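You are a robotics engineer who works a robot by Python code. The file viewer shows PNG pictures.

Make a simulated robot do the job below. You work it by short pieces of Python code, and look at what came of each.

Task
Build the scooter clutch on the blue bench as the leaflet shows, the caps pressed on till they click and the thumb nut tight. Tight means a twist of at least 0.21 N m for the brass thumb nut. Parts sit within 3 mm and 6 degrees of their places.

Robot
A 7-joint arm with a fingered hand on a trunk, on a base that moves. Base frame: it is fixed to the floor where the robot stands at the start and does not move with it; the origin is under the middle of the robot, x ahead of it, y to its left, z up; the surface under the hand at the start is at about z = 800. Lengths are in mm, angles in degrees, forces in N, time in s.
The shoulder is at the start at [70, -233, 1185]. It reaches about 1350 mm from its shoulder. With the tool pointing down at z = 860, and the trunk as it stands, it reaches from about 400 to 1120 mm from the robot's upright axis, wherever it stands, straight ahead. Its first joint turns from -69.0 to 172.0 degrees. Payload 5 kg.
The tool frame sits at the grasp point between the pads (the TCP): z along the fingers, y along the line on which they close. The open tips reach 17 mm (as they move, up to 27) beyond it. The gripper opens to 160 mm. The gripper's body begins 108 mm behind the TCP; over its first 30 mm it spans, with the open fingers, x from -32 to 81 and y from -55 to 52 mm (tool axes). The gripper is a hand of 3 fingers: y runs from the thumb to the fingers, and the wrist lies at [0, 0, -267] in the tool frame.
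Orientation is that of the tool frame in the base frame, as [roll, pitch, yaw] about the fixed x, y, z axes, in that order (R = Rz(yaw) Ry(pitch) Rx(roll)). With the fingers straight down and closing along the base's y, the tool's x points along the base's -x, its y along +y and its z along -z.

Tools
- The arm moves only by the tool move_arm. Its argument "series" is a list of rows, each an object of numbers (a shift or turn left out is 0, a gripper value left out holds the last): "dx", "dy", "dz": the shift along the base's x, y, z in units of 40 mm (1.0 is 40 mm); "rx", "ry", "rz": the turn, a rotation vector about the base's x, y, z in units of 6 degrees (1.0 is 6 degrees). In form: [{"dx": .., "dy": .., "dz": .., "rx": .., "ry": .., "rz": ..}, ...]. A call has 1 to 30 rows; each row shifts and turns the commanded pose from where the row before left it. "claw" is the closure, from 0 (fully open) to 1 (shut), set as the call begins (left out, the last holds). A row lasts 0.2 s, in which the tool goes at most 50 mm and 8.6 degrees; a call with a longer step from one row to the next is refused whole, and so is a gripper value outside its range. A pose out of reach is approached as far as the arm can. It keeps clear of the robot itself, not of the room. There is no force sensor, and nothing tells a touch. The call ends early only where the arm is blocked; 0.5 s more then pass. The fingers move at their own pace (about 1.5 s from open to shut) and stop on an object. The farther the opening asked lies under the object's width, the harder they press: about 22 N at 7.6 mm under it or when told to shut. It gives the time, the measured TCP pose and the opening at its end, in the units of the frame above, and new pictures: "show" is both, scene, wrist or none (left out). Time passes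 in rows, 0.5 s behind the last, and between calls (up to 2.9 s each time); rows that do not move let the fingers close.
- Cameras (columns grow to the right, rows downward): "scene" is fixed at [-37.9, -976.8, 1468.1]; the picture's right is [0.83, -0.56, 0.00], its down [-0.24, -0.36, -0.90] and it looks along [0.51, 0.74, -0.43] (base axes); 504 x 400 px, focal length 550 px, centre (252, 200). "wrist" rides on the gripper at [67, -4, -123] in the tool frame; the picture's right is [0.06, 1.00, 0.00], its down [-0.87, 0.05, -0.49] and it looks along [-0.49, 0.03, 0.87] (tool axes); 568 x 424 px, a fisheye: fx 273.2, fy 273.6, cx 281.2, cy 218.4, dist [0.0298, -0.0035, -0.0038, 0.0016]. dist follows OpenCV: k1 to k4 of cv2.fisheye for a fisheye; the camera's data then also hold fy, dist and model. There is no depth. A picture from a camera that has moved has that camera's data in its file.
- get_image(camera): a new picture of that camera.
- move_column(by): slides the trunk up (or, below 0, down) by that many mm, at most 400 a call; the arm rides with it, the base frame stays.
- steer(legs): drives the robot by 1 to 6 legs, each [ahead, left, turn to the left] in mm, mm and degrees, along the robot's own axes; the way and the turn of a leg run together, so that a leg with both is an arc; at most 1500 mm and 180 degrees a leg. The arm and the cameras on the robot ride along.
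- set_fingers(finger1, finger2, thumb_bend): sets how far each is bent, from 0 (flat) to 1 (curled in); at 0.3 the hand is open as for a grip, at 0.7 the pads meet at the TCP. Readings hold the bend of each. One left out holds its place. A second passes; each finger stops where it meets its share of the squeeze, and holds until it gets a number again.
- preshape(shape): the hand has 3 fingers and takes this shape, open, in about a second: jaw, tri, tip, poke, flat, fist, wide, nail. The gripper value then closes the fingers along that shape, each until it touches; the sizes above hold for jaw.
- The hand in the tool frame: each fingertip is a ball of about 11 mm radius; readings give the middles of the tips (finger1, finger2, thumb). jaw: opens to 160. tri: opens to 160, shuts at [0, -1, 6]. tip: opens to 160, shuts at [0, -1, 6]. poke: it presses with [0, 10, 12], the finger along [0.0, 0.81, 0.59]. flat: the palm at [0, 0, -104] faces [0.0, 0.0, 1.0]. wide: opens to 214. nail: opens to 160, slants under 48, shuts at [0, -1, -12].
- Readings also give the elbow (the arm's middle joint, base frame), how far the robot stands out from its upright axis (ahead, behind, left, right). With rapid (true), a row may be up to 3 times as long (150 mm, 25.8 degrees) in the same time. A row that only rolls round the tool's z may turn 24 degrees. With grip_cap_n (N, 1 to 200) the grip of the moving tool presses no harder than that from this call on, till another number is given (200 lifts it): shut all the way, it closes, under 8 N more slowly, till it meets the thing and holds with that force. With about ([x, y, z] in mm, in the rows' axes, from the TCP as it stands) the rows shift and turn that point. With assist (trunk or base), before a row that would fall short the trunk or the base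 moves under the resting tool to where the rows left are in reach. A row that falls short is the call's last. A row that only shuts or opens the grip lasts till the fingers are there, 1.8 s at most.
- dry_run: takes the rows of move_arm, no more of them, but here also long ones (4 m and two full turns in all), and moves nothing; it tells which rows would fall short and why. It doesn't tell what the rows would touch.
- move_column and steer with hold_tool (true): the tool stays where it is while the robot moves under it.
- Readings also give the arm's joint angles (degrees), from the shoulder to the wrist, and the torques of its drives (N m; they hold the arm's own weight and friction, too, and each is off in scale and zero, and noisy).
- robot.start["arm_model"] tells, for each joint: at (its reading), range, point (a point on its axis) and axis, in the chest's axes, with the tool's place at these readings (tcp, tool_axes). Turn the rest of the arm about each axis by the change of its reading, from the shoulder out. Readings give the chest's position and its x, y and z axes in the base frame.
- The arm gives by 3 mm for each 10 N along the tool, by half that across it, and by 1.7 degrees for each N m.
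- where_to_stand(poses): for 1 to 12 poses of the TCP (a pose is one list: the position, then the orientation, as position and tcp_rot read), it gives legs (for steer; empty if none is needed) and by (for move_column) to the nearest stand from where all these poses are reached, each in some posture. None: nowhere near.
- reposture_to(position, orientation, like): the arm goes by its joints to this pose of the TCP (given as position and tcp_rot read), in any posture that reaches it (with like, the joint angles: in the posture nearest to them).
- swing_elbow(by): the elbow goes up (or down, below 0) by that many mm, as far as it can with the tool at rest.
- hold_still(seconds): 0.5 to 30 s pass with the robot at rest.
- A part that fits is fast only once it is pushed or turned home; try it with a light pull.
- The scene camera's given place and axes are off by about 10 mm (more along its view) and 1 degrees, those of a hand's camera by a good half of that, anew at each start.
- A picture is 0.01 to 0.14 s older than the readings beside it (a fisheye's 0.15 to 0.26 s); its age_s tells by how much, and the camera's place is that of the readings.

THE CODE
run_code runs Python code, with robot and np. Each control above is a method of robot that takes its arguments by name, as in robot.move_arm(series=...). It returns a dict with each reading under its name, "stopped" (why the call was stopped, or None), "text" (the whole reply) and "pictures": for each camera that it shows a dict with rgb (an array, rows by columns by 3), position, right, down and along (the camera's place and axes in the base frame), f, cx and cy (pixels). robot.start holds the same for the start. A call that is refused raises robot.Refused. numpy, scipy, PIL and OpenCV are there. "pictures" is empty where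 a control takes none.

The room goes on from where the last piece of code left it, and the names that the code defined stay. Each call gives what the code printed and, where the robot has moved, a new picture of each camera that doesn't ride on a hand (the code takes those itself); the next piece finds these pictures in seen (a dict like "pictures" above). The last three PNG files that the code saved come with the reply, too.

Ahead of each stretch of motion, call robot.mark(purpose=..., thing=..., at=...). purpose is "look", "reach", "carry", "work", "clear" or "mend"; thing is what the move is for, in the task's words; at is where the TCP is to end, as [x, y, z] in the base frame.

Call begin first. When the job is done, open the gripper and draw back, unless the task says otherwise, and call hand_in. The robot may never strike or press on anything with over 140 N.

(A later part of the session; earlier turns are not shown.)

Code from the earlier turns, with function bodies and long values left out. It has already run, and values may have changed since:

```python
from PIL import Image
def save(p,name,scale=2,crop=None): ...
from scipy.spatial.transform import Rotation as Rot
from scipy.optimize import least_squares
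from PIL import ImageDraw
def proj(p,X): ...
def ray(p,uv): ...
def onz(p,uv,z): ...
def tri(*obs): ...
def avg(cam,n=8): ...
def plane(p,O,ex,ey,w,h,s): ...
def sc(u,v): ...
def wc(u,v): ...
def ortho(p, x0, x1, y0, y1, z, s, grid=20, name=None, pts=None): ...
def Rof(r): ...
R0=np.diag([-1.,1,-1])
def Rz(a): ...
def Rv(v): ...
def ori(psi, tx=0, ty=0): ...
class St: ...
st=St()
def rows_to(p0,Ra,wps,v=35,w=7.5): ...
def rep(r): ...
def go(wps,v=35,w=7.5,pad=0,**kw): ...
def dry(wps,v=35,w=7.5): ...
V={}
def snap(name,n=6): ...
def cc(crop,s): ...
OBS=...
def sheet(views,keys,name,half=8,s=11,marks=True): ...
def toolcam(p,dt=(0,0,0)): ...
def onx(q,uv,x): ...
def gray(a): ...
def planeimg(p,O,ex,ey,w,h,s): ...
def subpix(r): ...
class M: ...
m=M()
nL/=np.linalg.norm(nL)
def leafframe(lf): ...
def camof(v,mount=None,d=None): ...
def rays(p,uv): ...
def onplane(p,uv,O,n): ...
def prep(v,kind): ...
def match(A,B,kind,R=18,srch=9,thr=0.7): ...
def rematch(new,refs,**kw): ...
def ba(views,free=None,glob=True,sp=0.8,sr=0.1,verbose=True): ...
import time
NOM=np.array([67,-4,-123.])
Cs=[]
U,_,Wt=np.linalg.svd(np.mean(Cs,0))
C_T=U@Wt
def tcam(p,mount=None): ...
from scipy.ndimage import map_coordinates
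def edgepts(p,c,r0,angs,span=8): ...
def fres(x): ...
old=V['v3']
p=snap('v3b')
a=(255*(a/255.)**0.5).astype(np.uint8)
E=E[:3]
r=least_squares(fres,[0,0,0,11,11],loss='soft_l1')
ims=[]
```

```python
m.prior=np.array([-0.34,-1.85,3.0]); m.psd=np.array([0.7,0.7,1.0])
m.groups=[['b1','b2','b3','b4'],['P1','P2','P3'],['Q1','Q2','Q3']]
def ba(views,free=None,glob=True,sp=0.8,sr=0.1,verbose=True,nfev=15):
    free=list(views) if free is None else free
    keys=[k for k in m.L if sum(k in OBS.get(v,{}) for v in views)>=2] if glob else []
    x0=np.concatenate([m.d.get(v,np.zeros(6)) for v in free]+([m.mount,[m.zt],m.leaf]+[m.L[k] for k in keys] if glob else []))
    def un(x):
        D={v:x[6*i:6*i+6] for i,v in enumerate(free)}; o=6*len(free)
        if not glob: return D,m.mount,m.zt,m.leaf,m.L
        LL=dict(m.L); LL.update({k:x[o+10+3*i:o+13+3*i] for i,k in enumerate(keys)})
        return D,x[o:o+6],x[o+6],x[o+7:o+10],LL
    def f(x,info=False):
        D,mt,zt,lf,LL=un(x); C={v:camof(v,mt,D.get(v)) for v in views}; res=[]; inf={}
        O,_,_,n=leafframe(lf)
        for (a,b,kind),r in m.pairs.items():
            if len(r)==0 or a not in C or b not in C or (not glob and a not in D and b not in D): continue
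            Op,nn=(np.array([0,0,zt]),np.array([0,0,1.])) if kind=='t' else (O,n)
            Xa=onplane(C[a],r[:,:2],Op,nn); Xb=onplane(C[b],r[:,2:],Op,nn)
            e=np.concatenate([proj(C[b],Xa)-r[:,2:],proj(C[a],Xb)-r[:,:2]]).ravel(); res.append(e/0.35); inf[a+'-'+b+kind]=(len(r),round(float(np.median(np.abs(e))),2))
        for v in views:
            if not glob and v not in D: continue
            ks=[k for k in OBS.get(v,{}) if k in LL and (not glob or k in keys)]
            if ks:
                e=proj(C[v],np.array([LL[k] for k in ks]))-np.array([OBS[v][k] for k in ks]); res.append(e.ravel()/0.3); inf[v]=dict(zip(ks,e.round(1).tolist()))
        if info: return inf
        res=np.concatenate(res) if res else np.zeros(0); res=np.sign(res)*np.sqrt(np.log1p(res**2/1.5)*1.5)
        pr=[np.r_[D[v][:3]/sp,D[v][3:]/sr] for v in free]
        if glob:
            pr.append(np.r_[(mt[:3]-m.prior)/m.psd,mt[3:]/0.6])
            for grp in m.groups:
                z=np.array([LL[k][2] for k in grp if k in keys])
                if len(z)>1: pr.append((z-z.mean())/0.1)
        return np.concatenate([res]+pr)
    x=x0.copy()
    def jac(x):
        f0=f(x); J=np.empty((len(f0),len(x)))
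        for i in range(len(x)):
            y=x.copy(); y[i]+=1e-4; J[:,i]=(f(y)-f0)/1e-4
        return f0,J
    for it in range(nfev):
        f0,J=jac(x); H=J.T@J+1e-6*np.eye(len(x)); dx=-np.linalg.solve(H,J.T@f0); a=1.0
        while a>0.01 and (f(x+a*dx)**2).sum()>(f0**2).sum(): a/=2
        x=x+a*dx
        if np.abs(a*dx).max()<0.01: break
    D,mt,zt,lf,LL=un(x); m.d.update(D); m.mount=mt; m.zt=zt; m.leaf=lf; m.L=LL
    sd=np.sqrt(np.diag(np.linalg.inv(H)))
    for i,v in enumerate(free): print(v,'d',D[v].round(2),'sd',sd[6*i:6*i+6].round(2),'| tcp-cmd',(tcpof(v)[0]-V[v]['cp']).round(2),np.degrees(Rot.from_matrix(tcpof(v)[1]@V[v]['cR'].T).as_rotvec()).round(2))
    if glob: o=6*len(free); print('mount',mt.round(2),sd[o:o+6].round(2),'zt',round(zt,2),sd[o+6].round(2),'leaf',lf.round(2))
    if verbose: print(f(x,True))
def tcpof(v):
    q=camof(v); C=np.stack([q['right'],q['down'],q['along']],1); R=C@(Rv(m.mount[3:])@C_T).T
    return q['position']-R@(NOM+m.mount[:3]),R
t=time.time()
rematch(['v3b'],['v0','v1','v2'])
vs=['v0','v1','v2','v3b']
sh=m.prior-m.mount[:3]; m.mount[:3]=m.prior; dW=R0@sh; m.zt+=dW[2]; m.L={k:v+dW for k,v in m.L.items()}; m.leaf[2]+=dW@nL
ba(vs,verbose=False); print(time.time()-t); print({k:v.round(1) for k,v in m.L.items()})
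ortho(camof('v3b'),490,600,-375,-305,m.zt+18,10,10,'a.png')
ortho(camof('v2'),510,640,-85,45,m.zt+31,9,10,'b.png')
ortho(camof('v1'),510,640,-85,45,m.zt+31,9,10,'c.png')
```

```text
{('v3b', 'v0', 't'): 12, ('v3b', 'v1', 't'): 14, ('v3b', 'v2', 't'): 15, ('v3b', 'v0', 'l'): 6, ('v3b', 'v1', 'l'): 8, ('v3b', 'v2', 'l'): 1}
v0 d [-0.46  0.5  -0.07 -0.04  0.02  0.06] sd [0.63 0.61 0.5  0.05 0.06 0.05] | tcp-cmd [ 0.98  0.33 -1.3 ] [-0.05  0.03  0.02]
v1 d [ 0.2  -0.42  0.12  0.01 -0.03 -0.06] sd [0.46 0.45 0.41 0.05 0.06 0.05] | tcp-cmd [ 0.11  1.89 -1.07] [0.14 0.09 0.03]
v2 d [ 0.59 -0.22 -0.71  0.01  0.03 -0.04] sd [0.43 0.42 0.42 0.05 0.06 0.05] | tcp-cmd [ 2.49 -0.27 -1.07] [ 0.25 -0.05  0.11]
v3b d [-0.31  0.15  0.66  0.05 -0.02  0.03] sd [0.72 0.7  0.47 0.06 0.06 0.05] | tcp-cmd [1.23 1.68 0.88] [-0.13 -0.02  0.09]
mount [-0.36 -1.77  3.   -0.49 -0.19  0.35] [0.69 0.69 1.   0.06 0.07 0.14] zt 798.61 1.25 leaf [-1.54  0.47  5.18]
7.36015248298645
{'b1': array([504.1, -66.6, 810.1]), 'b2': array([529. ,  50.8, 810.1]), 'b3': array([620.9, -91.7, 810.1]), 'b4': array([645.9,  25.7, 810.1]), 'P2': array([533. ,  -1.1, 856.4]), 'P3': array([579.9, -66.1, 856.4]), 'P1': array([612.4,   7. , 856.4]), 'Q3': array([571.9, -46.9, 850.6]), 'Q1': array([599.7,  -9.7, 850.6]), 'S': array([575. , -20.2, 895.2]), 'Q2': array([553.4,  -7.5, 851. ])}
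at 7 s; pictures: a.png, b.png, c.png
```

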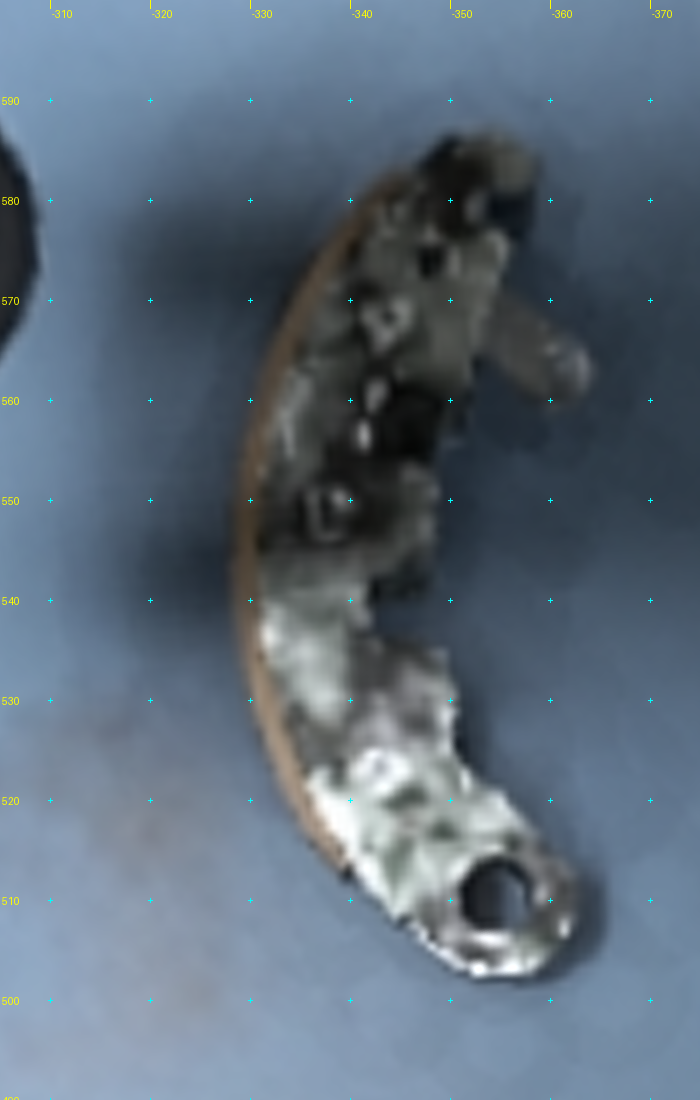

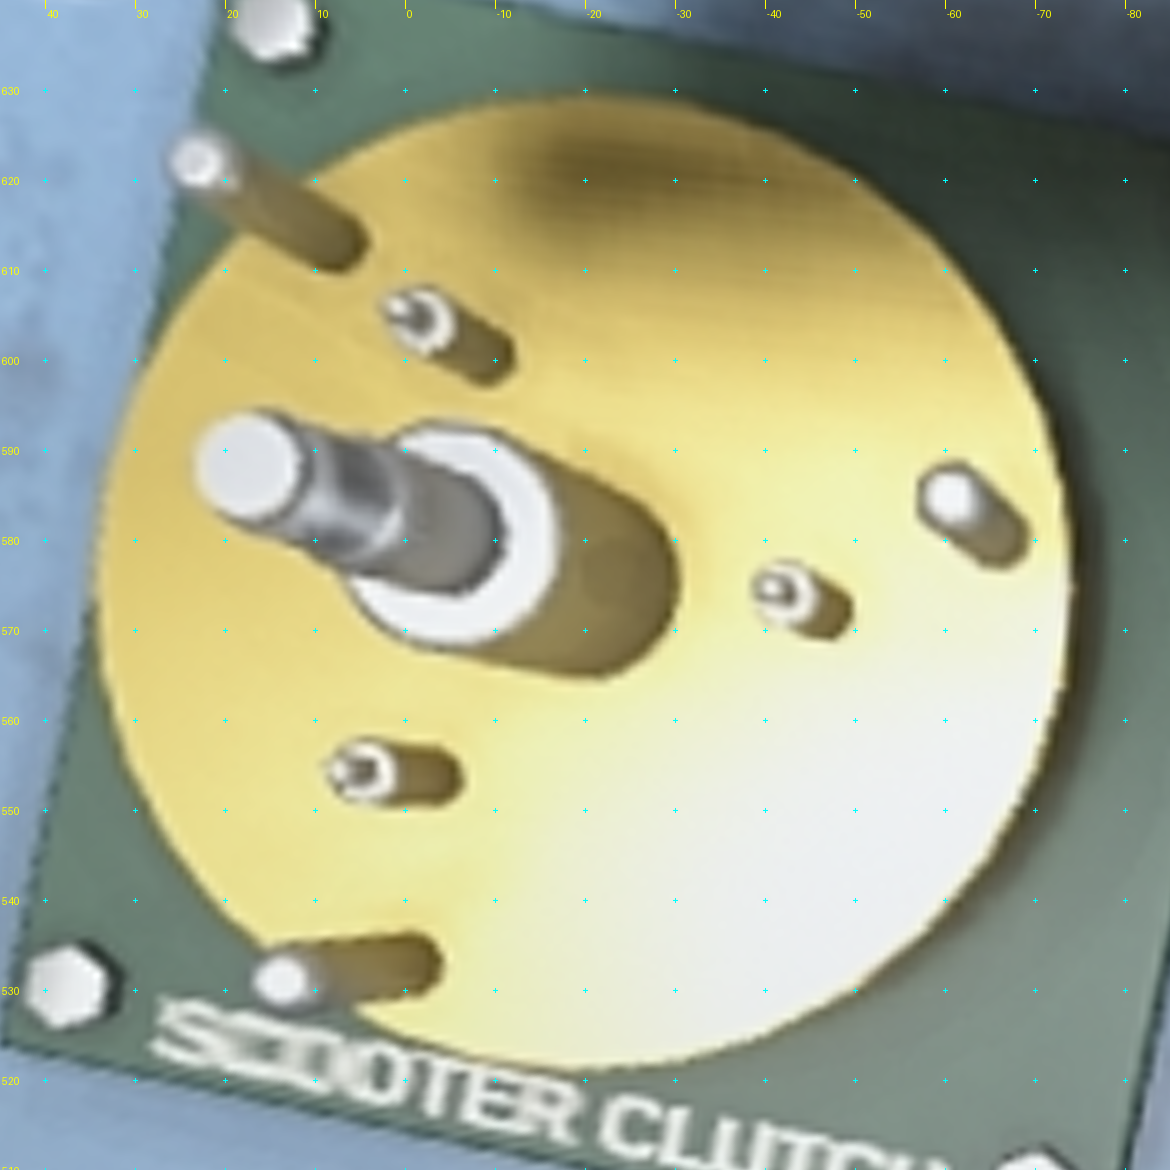

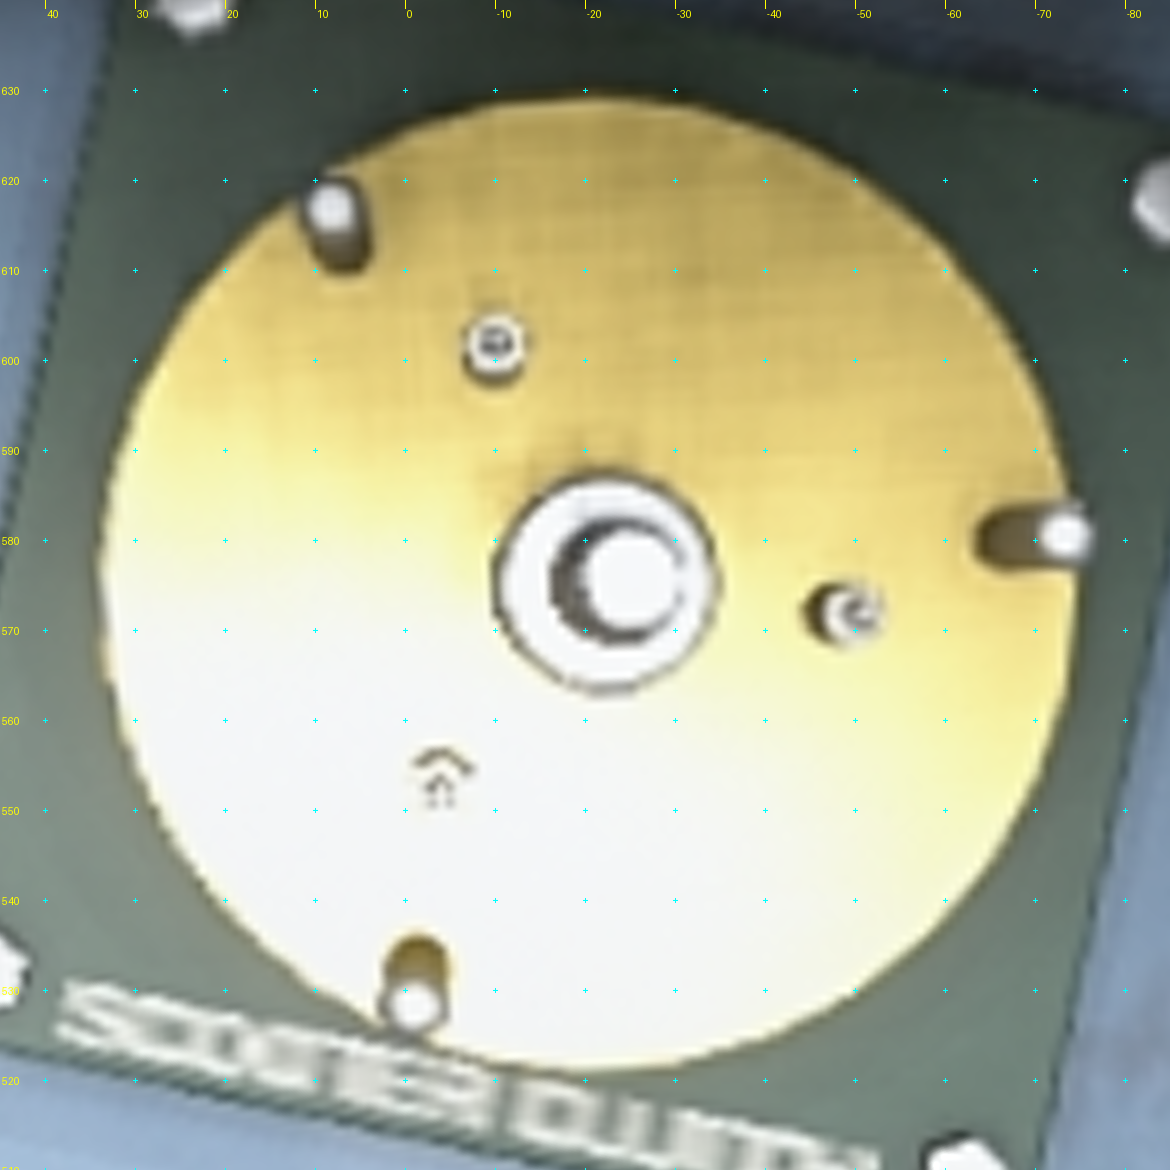

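```python
def row(ims,name):
    W=sum(i.width for i in ims); H=max(i.height for i in ims); o=Image.new('RGB',(W,H)); x=0
    for i in ims: o.paste(i,(x,0)); x+=i.width
    o.save(name)
def gam(q,g=0.6):
    q=dict(q); q['rgb']=(255*(q['rgb']/255.)**g).astype(np.uint8); return q
row([ortho(gam(camof(v)),495,595,-375,-315,m.zt+18,9,10) for v in('v3b','v2','v1')],'a.png')
row([ortho(gam(camof(v)),535,625,-210,-145,m.zt+18,8,10) for v in('v3b','v2','v1')],'b.png')
print([camof(v)['position'].round(1) for v in('v3b','v2','v1')])
```

```text
[array([ 494.5, -348.9, 1015.9]), array([ 545.7, -105. , 1043.9]), array([ 573.7,   -4.2, 1094. ])]
at 7 s; pictures: a.png, b.png
```

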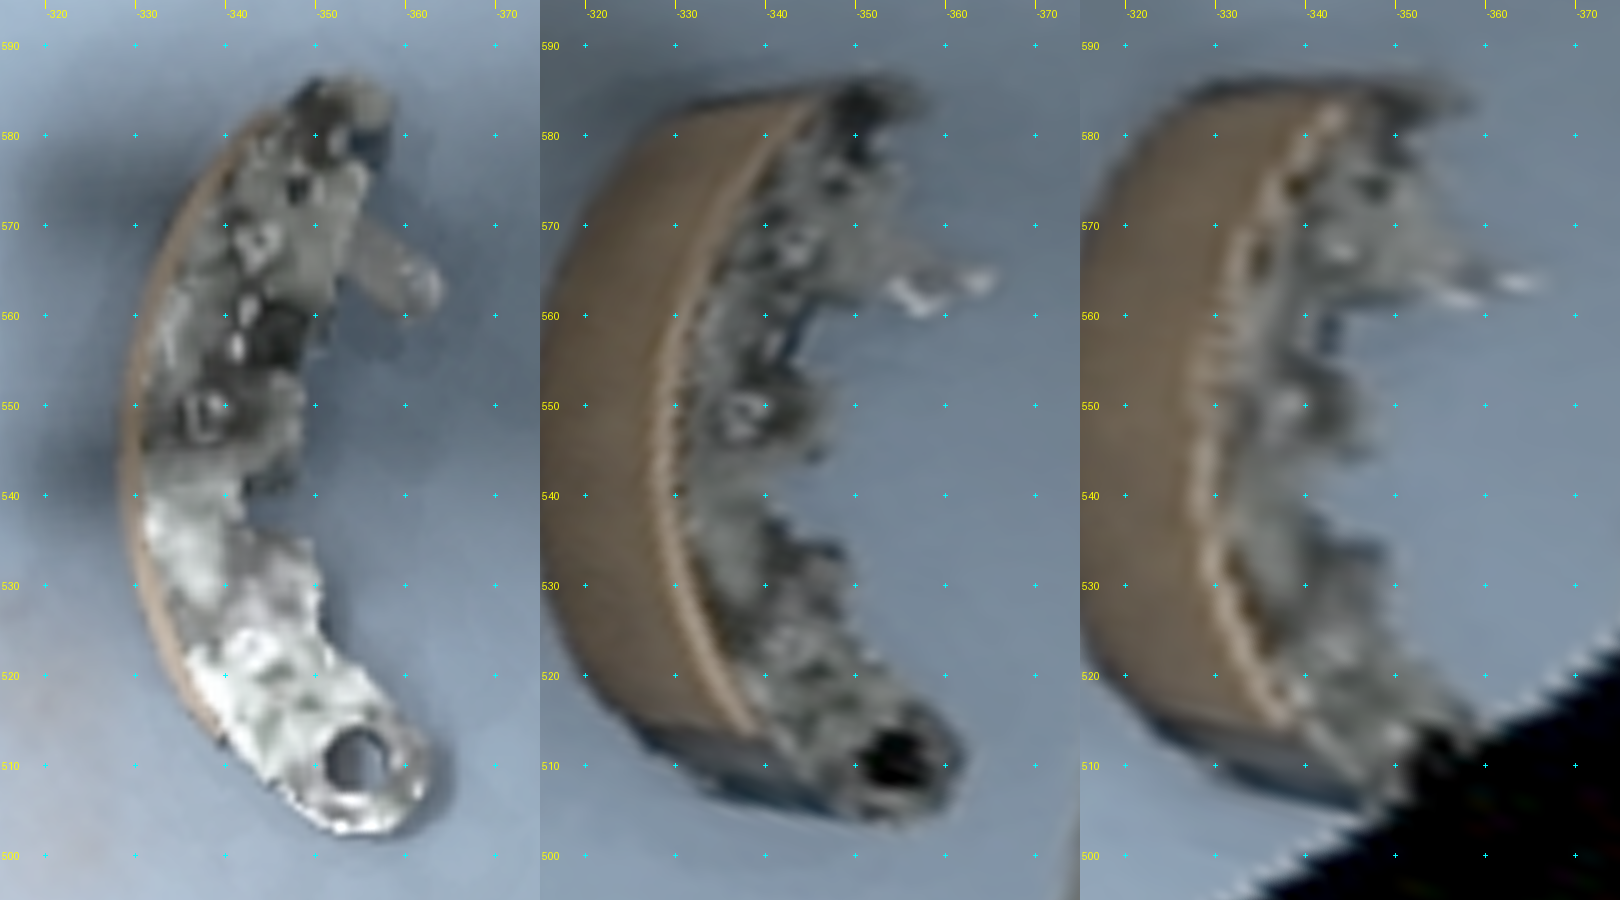

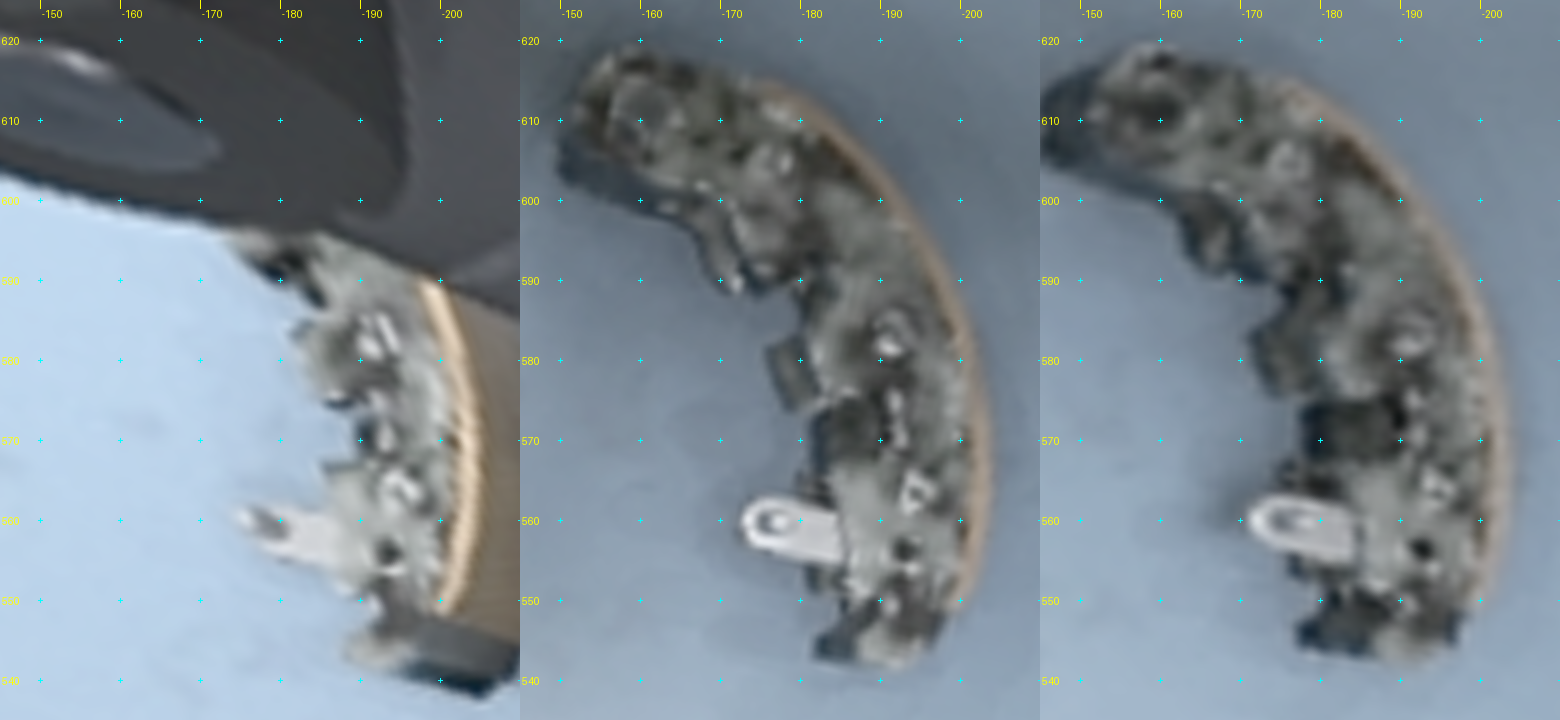

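```python
def settle(s=0.5):
    r=robot.hold_still(seconds=s); rep(r); return r
def locate(v,refs,**kw):
    rematch([v],refs,**kw); ba(refs+[v],free=[v],glob=False)
off=np.array([1.2,1.5,0.5])
G=np.array([539.7,-339.3,817.8])
robot.mark(purpose='reach',thing='first clutch shoe',at=G.tolist())
go([(G-off+[0,0,35],ori(7)),(G-off,ori(7))],v=22)
settle(); p=snap('g1'); locate('g1',['v1','v2','v3b']); print(tcpof('g1')[0]); save(gam(p,0.8),'w.png',2.5)
```

```text
t 8.7 pos [ 537.2 -335.7  829.4] err [-1.3  5.1 12.1] roterr [ 1.39 -0.63  0.21] gap 46.5 stop None
   j [119.9, 60.0, -126.9, 134.3, -71.1, 3.0, 62.8] tq [17.5, -20.64, -3.24, -7.88, -2.14, -3.25, 0.49] tips [[15.4, 33.5, 6.1], [-14.7, 31.1, 2.1], [-0.1, -35.1, 5.3]]
t 9.2 pos [ 537.3 -335.6  832.5] err [-1.2  5.2 15.2] roterr [ 2.11 -0.74  0.52] gap 45.0 stop None
   j [120.1, 60.6, -126.7, 134.2, -70.9, 3.4, 62.2] tq [14.19, -20.63, -5.76, -8.28, -2.02, -3.82, 0.24] tips [[15.4, 33.5, 6.1], [-15.3, 30.6, 4.3], [-0.1, -35.1, 5.3]]
g1 cam in tool [  66.07   -4.21 -122.19] [-0.4895  0.0307  0.8715] [ 0.0608  0.9982 -0.001 ]
{('g1', 'v2', 't'): 7, ('g1', 'v3b', 't'): 10, ('g1', 'v1', 'l'): 7, ('g1', 'v2', 'l'): 2, ('g1', 'v3b', 'l'): 6}
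g1 d [ 0.38 -1.05 -1.29 -0.23 -0.03  0.03] sd [0.17 0.14 0.22 0.04 0.06 0.02] | tcp-cmd [ 0.06  3.62 13.1 ] [ 1.99 -0.71  0.42]
{'g1-v2t': (7, 0.09), 'g1-v3bt': (10, 0.04), 'g1-v1l': (7, 0.03), 'g1-v2l': (2, 0.1), 'g1-v3bl': (6, 0.04)}
[ 538.55827713 -337.17701328  830.3953647 ]
at 9 s; pictures: scene, w.png
```

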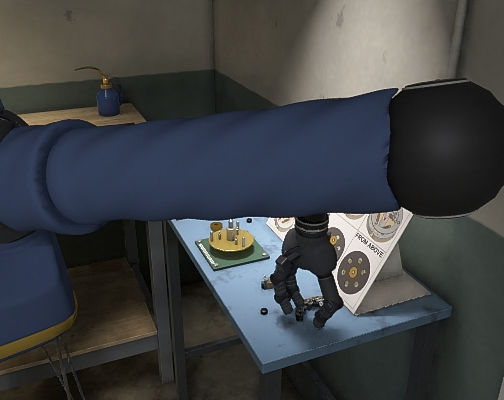

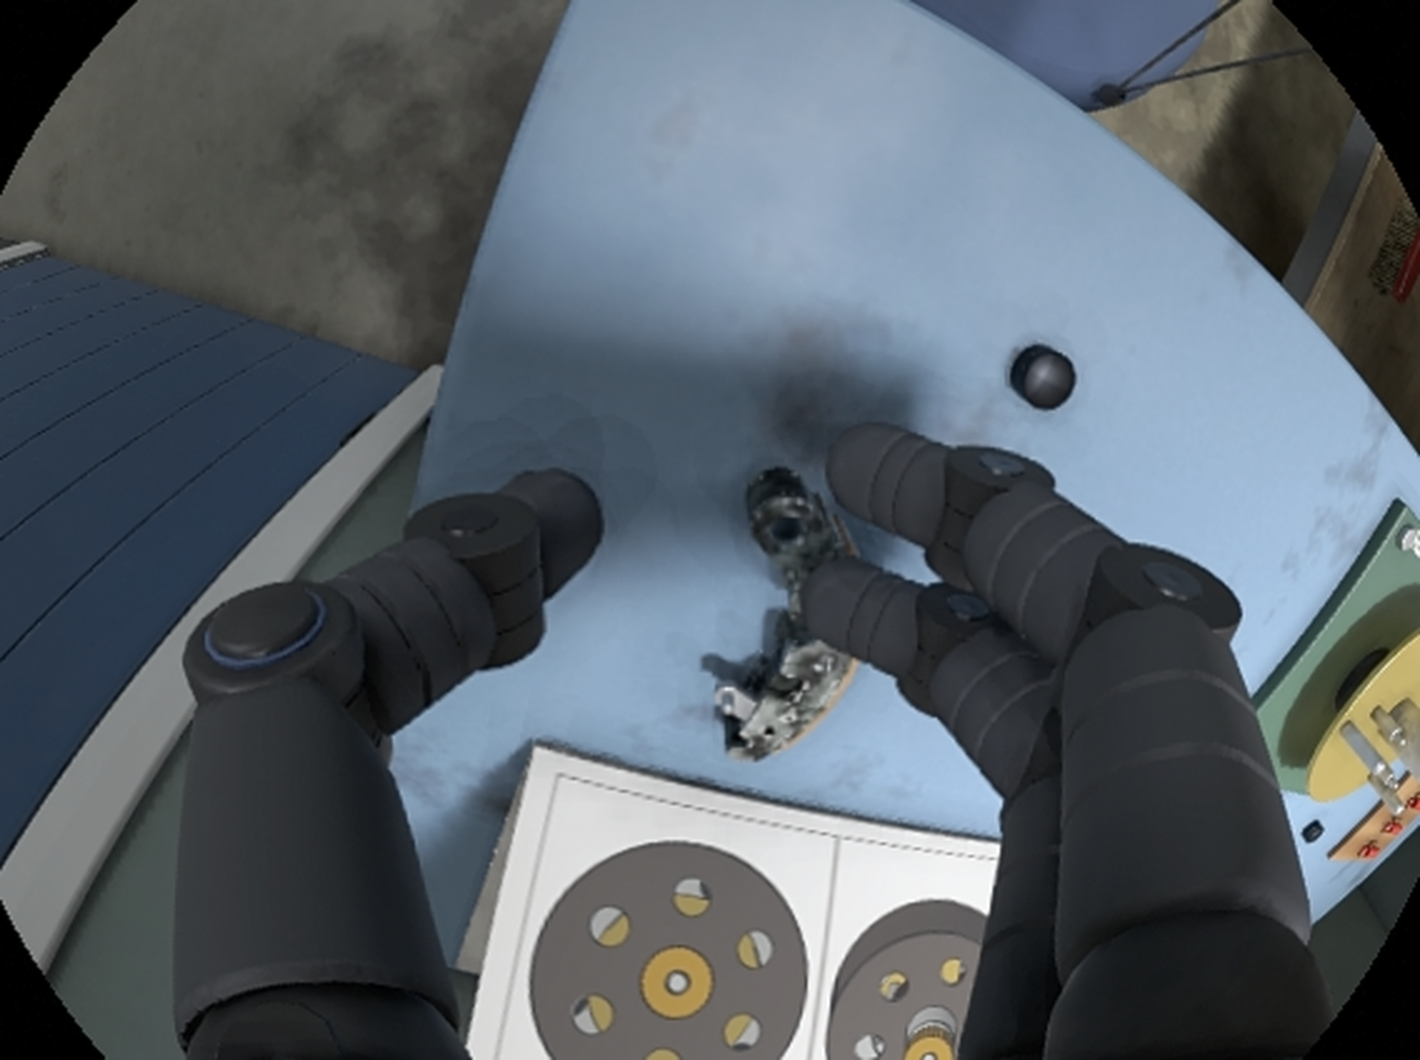

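```python
q=camof('g1'); P,Rr=tcpof('g1'); tips=[P+Rr@t for t in V['g1']['tips']]; print(np.round(tips,1))
row([ortho(gam(camof(v)),490,620,-390,-280,816.2,6,10) for v in('v3b','g1')],'a.png')
S=avg('scene',8); save(gam(S),'s.png',8,(240,230,380,360))
print(rows_to(np.array([560,-345,895.]),ori(0),[(G-off+[0,0,35],ori(7)),(G-off,ori(7))],22))
print(st.last['text'])
```

```text
[[ 519.  -305.7  825.1]
 [ 549.8 -304.7  827.4]
 [ 543.3 -371.8  823.9]]
[{'dx': -0.17916666666666667, 'dy': 0.034999999999999906, 'dz': -0.3558333333333337, 'rx': 0.0, 'ry': 0.0, 'rz': 0.3888888888888889}, {'dx': -0.17916666666666667, 'dy': 0.034999999999999906, 'dz': -0.3558333333333337, 'rx': 0.0, 'ry': 0.0, 'rz': 0.3888888888888889}, {'dx': -0.17916666666666667, 'dy': 0.034999999999999906, 'dz': -0.3558333333333337, 'rx': 0.0, 'ry': 0.0, 'rz': 0.3888888888888889}, {'dx': 0.0, 'dy': 0.0, 'dz': -0.4375, 'rx': 0.0, 'ry': 0.0, 'rz': 0.0}, {'dx': 0.0, 'dy': 0.0, 'dz': -0.4375, 'rx': 0.0, 'ry': 0.0, 'rz': 0.0}]
clock: 9.2
position: [537.3, -335.6, 832.5]
tcp_rot: [178.0, 1.0, -172.5]
finger_gap: 45.0
shape: jaw
bend: [0.59, 0.61, 0.59]
fingertips: [[15.4, 33.5, 6.1], [-15.3, 30.6, 4.3], [-0.1, -35.1, 5.3]]
joint angles: [120.1, 60.6, -126.7, 134.2, -70.9, 3.4, 62.2]
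joint torques: [14.19, -20.63, -5.76, -8.28, -2.02, -3.82, 0.24]
elbow: [342.6, -708.6, 1315.8]
trunk travel left (down, up): [-575.0, 365.0]
robot x, y, heading: [-3.8, -1.4, -0.1]
stands out: [593.0, 280.0, 280.0, 803.0]
chest position: [-0.2, -2.7, 1184.1]
chest axes: [[1.0, 0.0, -0.0004], [0.0, 1.0, 0.0032], [0.0004, -0.0032, 1.0]]
at 9 s; pictures: a.png, s.png
```

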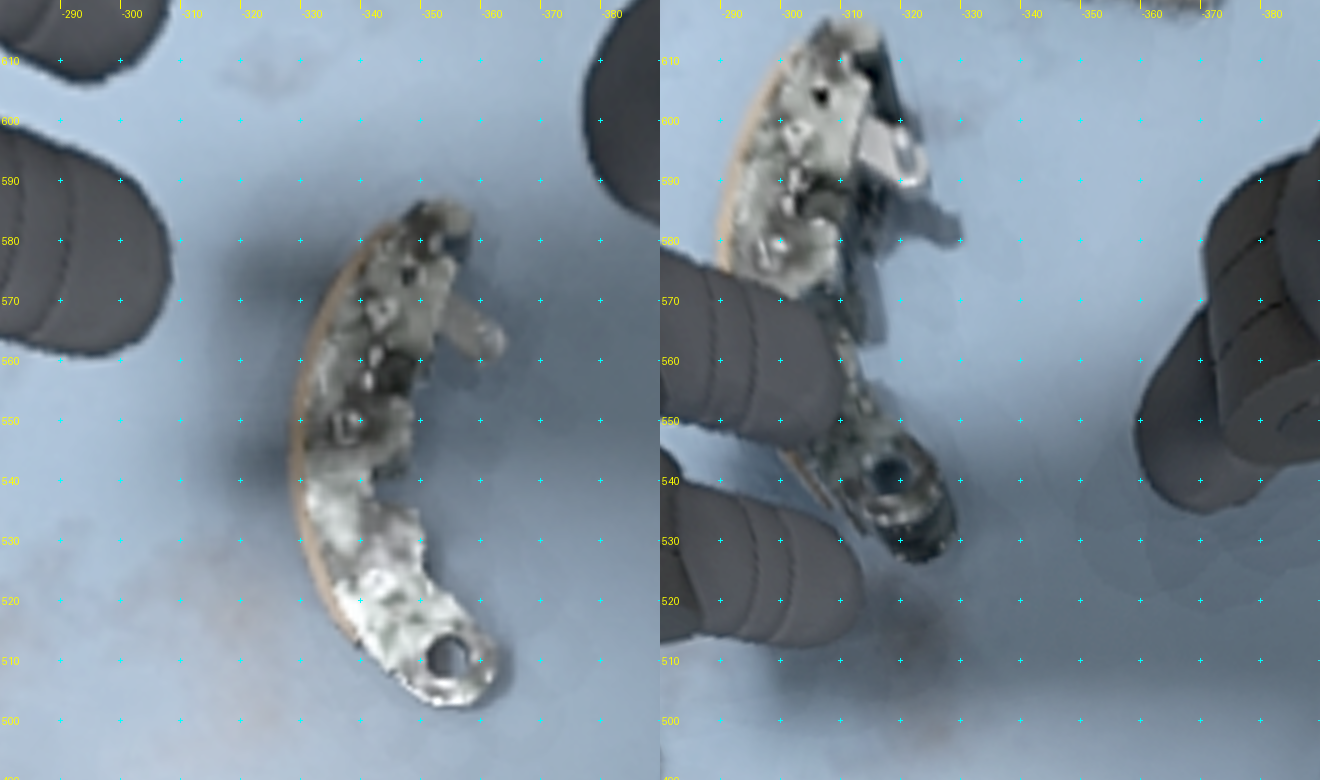

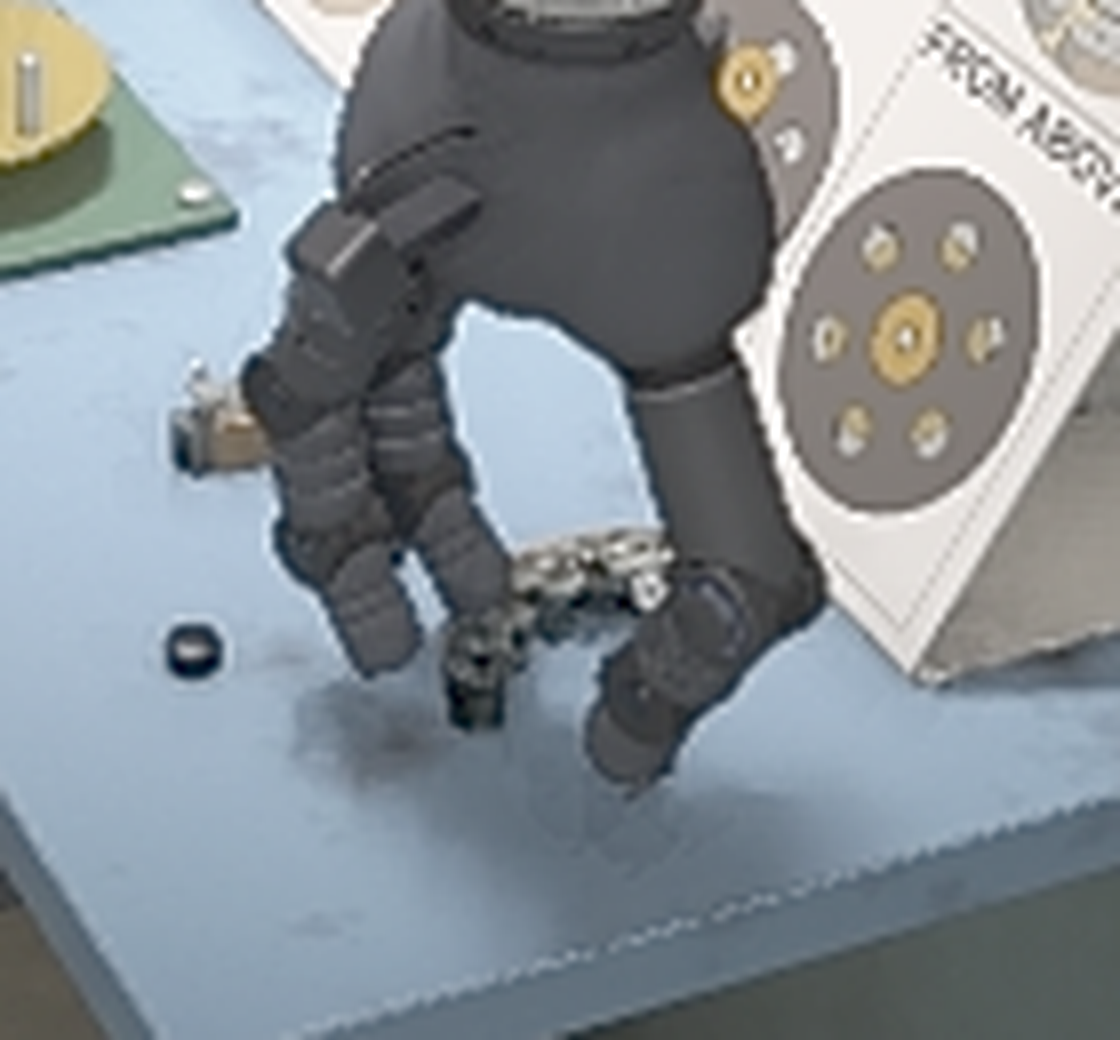

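```python
G=np.array([569.6,-301.3,817.8])
robot.mark(purpose='mend',thing='first clutch shoe',at=(G+[0,0,27]).tolist())
go([(st.p+[0,0,26],ori(7)),(st.p+[0,0,28],ori(7)),(G-off+[0,0,27],ori(10))],v=20)
settle(); p=snap('g2'); locate('g2',['v1','v2','v3b']); print(tcpof('g2')[0])
ortho(gam(camof('g2')),520,630,-345,-270,816.2,9,10,'a.png')
```

```text
t 10.9 pos [ 569.5 -302.5  845.7] err [1.1 0.3 1.4] roterr [-0.12  0.08  0.  ] gap 44.5 stop None
   j [119.9, 53.2, -125.3, 131.5, -71.0, 5.8, 63.8] tq [44.82, -23.12, 14.54, -8.09, -0.06, -0.66, 0.21] tips [[15.4, 33.5, 6.1], [-15.0, 32.5, 5.8], [-0.1, -35.1, 5.3]]
t 11.4 pos [ 569.9 -302.2  845.7] err [1.5 0.6 1.4] roterr [-0.02  0.1  -0.  ] gap 44.5 stop None
   j [119.8, 53.2, -125.2, 131.4, -70.9, 5.9, 63.8] tq [45.97, -20.12, 13.94, -6.97, -0.14, -0.81, 0.07] tips [[15.4, 33.5, 6.1], [-15.0, 32.5, 5.8], [-0.1, -35.1, 5.3]]
g2 cam in tool [  66.7    -5.64 -122.68] [-0.4915  0.0307  0.8703] [6.36e-02 9.98e-01 8.00e-04]
{('g2', 'v1', 't'): 8, ('g2', 'v2', 't'): 12, ('g2', 'v3b', 't'): 16, ('g2', 'v1', 'l'): 10, ('g2', 'v2', 'l'): 4, ('g2', 'v3b', 'l'): 9}
g2 d [ 0.85 -0.47 -0.67  0.01 -0.06  0.02] sd [0.12 0.08 0.09 0.02 0.03 0.02] | tcp-cmd [ 3.2  -1.29  0.58] [ 0.03 -0.04  0.05]
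{'g2-v1t': (8, 0.07), 'g2-v2t': (12, 0.11), 'g2-v3bt': (16, 0.07), 'g2-v1l': (10, 0.05), 'g2-v2l': (4, 0.07), 'g2-v3bl': (9, 0.04)}
[ 571.60230544 -304.08656288  844.88221901]
at 11 s; pictures: scene, a.png
```

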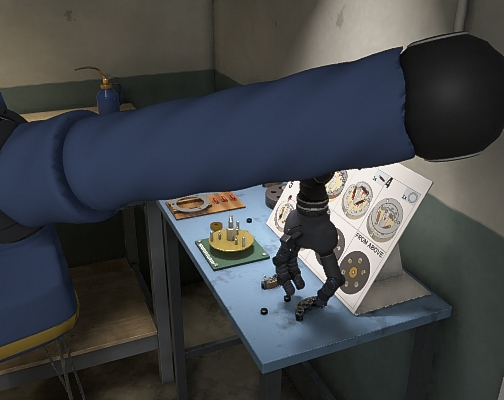

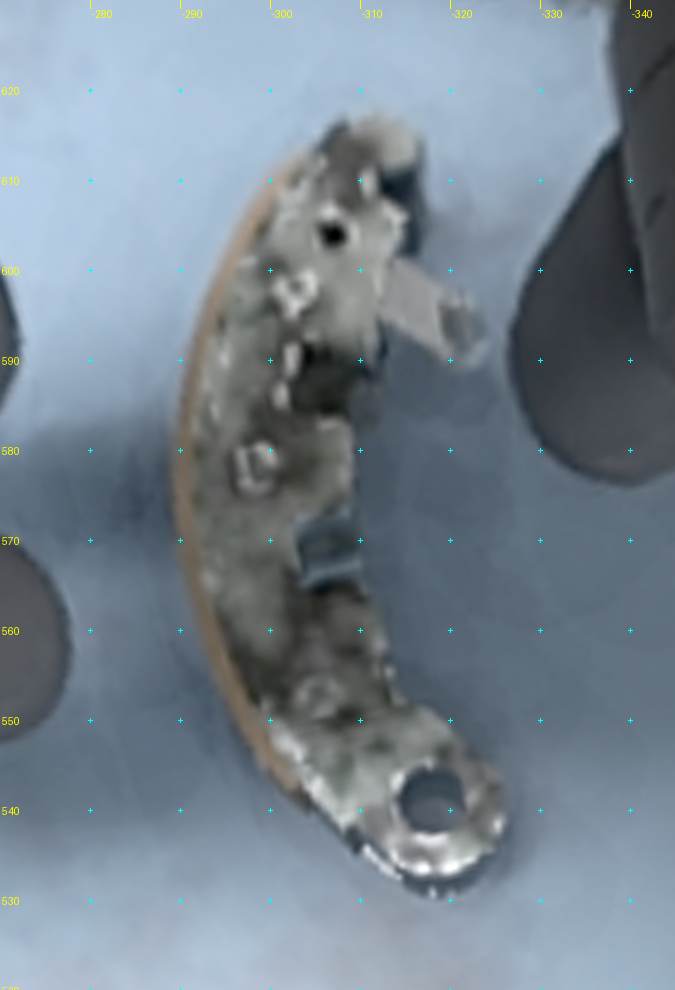

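```python
robot.mark(purpose='reach',thing='first clutch shoe',at=G.tolist())
go((st.p+[-2.1,3.0,-27.0],ori(10)),v=14,pad=1)
r=st.last
if abs(r['position'][2]-st.p[2])<4:
    go((st.p,st.R),claw=1.0); settle()
p=snap('g3'); locate('g3',['v2','v3b','g2']); print(tcpof('g3')[0]); save(gam(p,0.8),'w.png',5,(170,120,400,320))
```

```text
t 12.3 pos [ 566.9 -298.5  819. ] err [0.6 1.3 1.7] roterr [-0.02  0.1  -0.  ] gap 44.5 stop None
   j [117.3, 52.3, -126.3, 131.4, -69.1, 2.9, 64.4] tq [44.82, -19.16, 13.48, -5.24, -0.03, -0.8, 0.21] tips [[15.4, 33.5, 6.1], [-14.9, 32.0, 6.0], [-0.1, -35.1, 5.3]]
t 13.0 pos [ 567.  -298.6  819.1] err [0.7 1.2 1.8] roterr [-0.12  0.08  0.  ] gap 26.9 stop None
   j [117.3, 52.3, -126.3, 131.4, -69.1, 2.9, 64.4] tq [45.52, -19.52, 14.72, -4.91, -0.23, -0.76, 0.06] tips [[15.3, 25.0, 6.7], [-15.5, 25.4, 6.1], [0.2, -24.7, 4.7]]
t 13.6 pos [ 567.  -298.1  819.2] err [0.7 1.7 1.9] roterr [-0.12  0.08  0.  ] gap 15.3 stop None
   j [117.3, 52.3, -126.3, 131.4, -69.1, 2.9, 64.4] tq [43.88, -18.6, 14.9, -4.94, -0.38, -1.01, 0.29] tips [[15.1, 17.9, 7.5], [-14.9, 17.3, 7.4], [0.3, -22.0, 4.8]]
g3 cam in tool [  65.91   -3.66 -121.88] [-0.4925  0.0324  0.8698] [ 6.400e-02  9.979e-01 -9.000e-04]
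{('g3', 'v2', 't'): 11, ('g3', 'v3b', 't'): 14, ('g3', 'g2', 't'): 16, ('g3', 'v2', 'l'): 2, ('g3', 'v3b', 'l'): 4, ('g3', 'g2', 'l'): 6}
g3 d [-0.26 -1.67  0.1  -0.06 -0.02 -0.02] sd [0.12 0.09 0.13 0.04 0.05 0.01] | tcp-cmd [1.76 0.79 1.07] [-0.02 -0.07  0.03]
{'g3-v2t': (11, 0.1), 'g3-v3bt': (14, 0.04), 'g3-g2t': (16, 0.08), 'g3-v2l': (2, 0.08), 'g3-v3bl': (4, 0.06), 'g3-g2l': (6, 0.04)}
[ 568.0623919  -299.00674941  818.37004682]
at 14 s; pictures: scene, w.png
```

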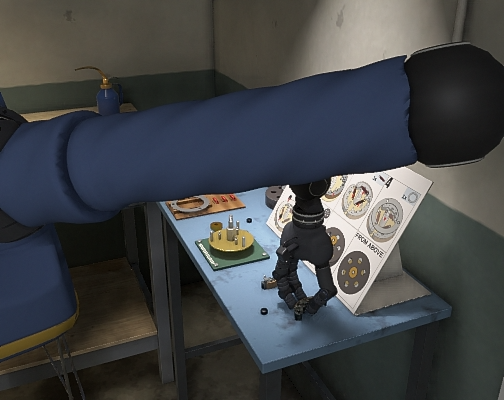

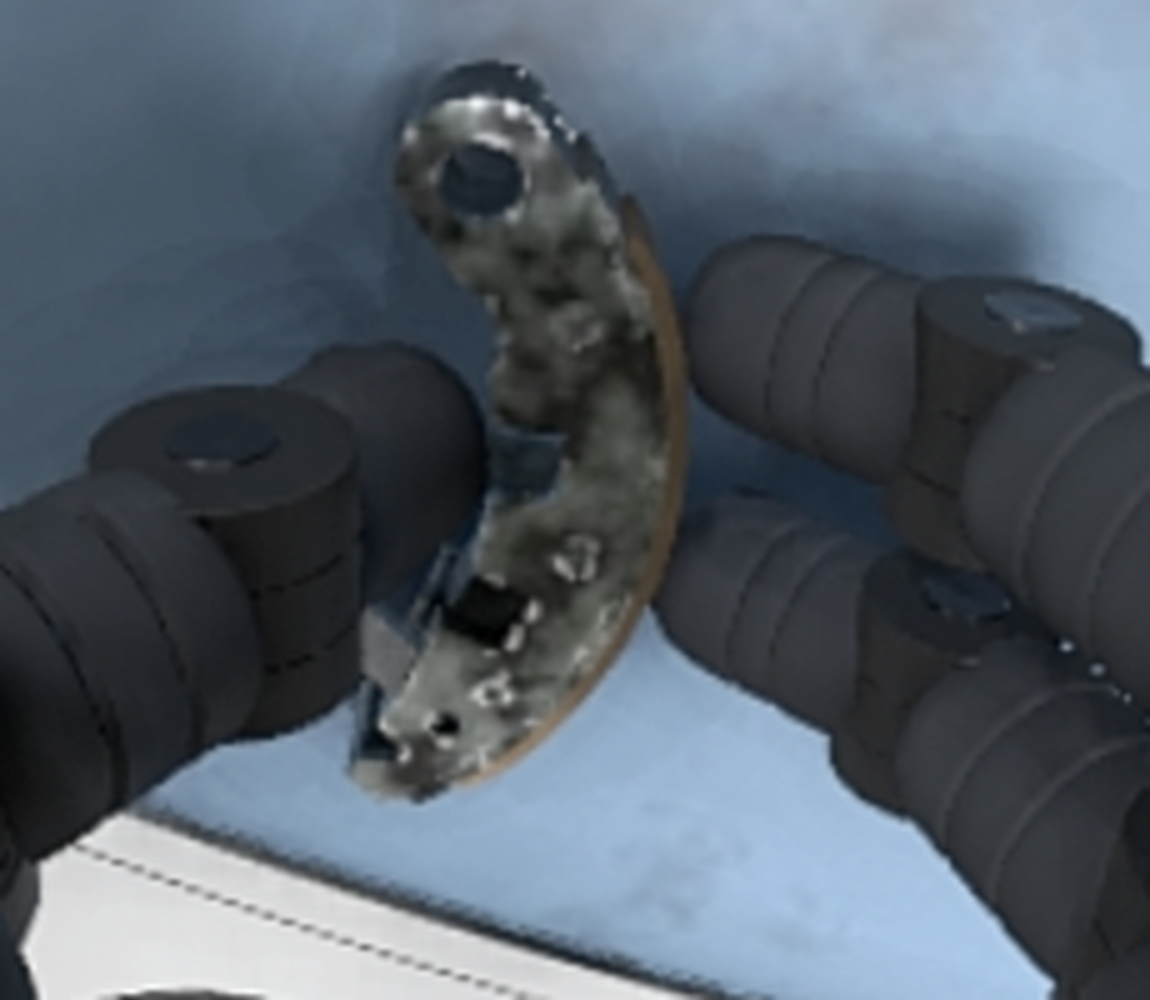

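```python
def tcv(v):
    return tcam(V[v])
def intool(v,uv,z):
    q=tcv(v); d=rays(q,uv); return (q['position']+d*((z-q['position'][2])/d[:,2])[:,None])[0]
def tortho(v,z,x0=-50,x1=50,y0=-45,y1=45,s=10,name=None,pts=None,g=0.7):
    # tool frame plane: right=+y, up=+x
    q=gam(tcv(v),g); a=plane(q,[x1,y0,z],[0,1,0],[-1,0,0],y1-y0,x1-x0,s); im=Image.fromarray(a); d=ImageDraw.Draw(im)
    for y in np.arange(np.ceil(y0/10)*10,y1,10):
        d.text(((y-y0)*s,2),str(int(y)),fill=(255,255,0))
        for x in np.arange(np.ceil(x0/10)*10,x1,10):
            u,w=(y-y0)*s,(x1-x)*s; d.line([u-2,w,u+2,w],fill=(0,255,255)); d.line([u,w-2,u,w+2],fill=(0,255,255))
    for x in np.arange(np.ceil(x0/10)*10,x1,10): d.text((2,(x1-x)*s-5),str(int(x)),fill=(255,255,0))
    for t in (pts or []):
        u,w=(t[1]-y0)*s,(x1-t[0])*s; rr=t[2]*s; d.ellipse([u-rr,w-rr,u+rr,w+rr],outline=(255,0,255))
    if name: im.save(name)
    return im
P,Rr=tcpof('g3'); c=cc((170,120),5)
hw=onz(camof('g3'),c(481,179),816.2); hT=Rr.T@(hw-P); dw=onz(camof('g3'),c(443,725),816.2); dT=Rr.T@(dw-P); print(hw,hT,dT)
C0=np.array([575.1,-20.1]); 
psi=61; Rb=ori(psi); tgt=m.L['P2']+[0,0,17.5+10]-Rb@hT; print(tgt)
dry([(st.p+[0,0,40],ori(10)),([555,-200,925],ori(25)),([tgt[0],tgt[1]-10,925],Rb),(tgt-off,Rb)])
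robot.mark(purpose='carry',thing='first clutch shoe',at=tgt.tolist())
go([(st.p+[0,0,35],ori(10)),([555,-210,925],ori(25)),([tgt[0]-1,tgt[1]-15,922],Rb),(tgt-off,Rb)],v=32)
settle(); p=snap('h1'); save(gam(p,0.8),'w.png',2.5)
row([tortho(v,hT[2],-50,45,-40,25,9,pts=[(hT[0],hT[1],3.7),(dT[0],dT[1],1.5)]) for v in('g3','h1')],'a.png')
```

```text
[ 539.95602706 -314.05801533  816.2       ] [30.30032768 -9.92583904  2.14133493] [-33.92604785 -12.40919026   2.21520801]
[539.02928571  30.1708417  886.07560269]
every row is in reach
fingertips at the last pose, as now bent (base frame): [[515.0, 26.0, 880.0], [529.0, 52.0, 880.0], [556.0, 20.0, 882.0]]
t 17.4 pos [535.3  29.9 888.4] err [-2.5  1.2  2.8] roterr [-0.01 -0.22 -0.1 ] gap 14.2 stop None
   j [117.3, 16.4, -111.6, 128.1, -63.8, 12.2, 48.7] tq [54.29, -4.1, 12.06, -8.58, -0.15, -1.01, 0.31] tips [[14.3, 17.1, 6.6], [-14.9, 17.1, 6.0], [0.1, -17.9, 4.2]]
t 17.9 pos [535.5  30.  888.2] err [-2.3  1.3  2.6] roterr [-0.01 -0.22 -0.1 ] gap 14.2 stop None
   j [117.3, 16.4, -111.6, 128.1, -63.8, 12.2, 48.7] tq [55.73, -4.66, 13.35, -10.64, -0.06, -0.77, 0.19] tips [[14.3, 17.1, 6.6], [-14.9, 17.1, 6.0], [0.1, -17.9, 4.2]]
h1 cam in tool [  66.64   -5.13 -122.  ] [-0.4909  0.0311  0.8707] [ 6.260e-02  9.981e-01 -5.000e-04]
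at 18 s; pictures: scene, w.png, a.png
```

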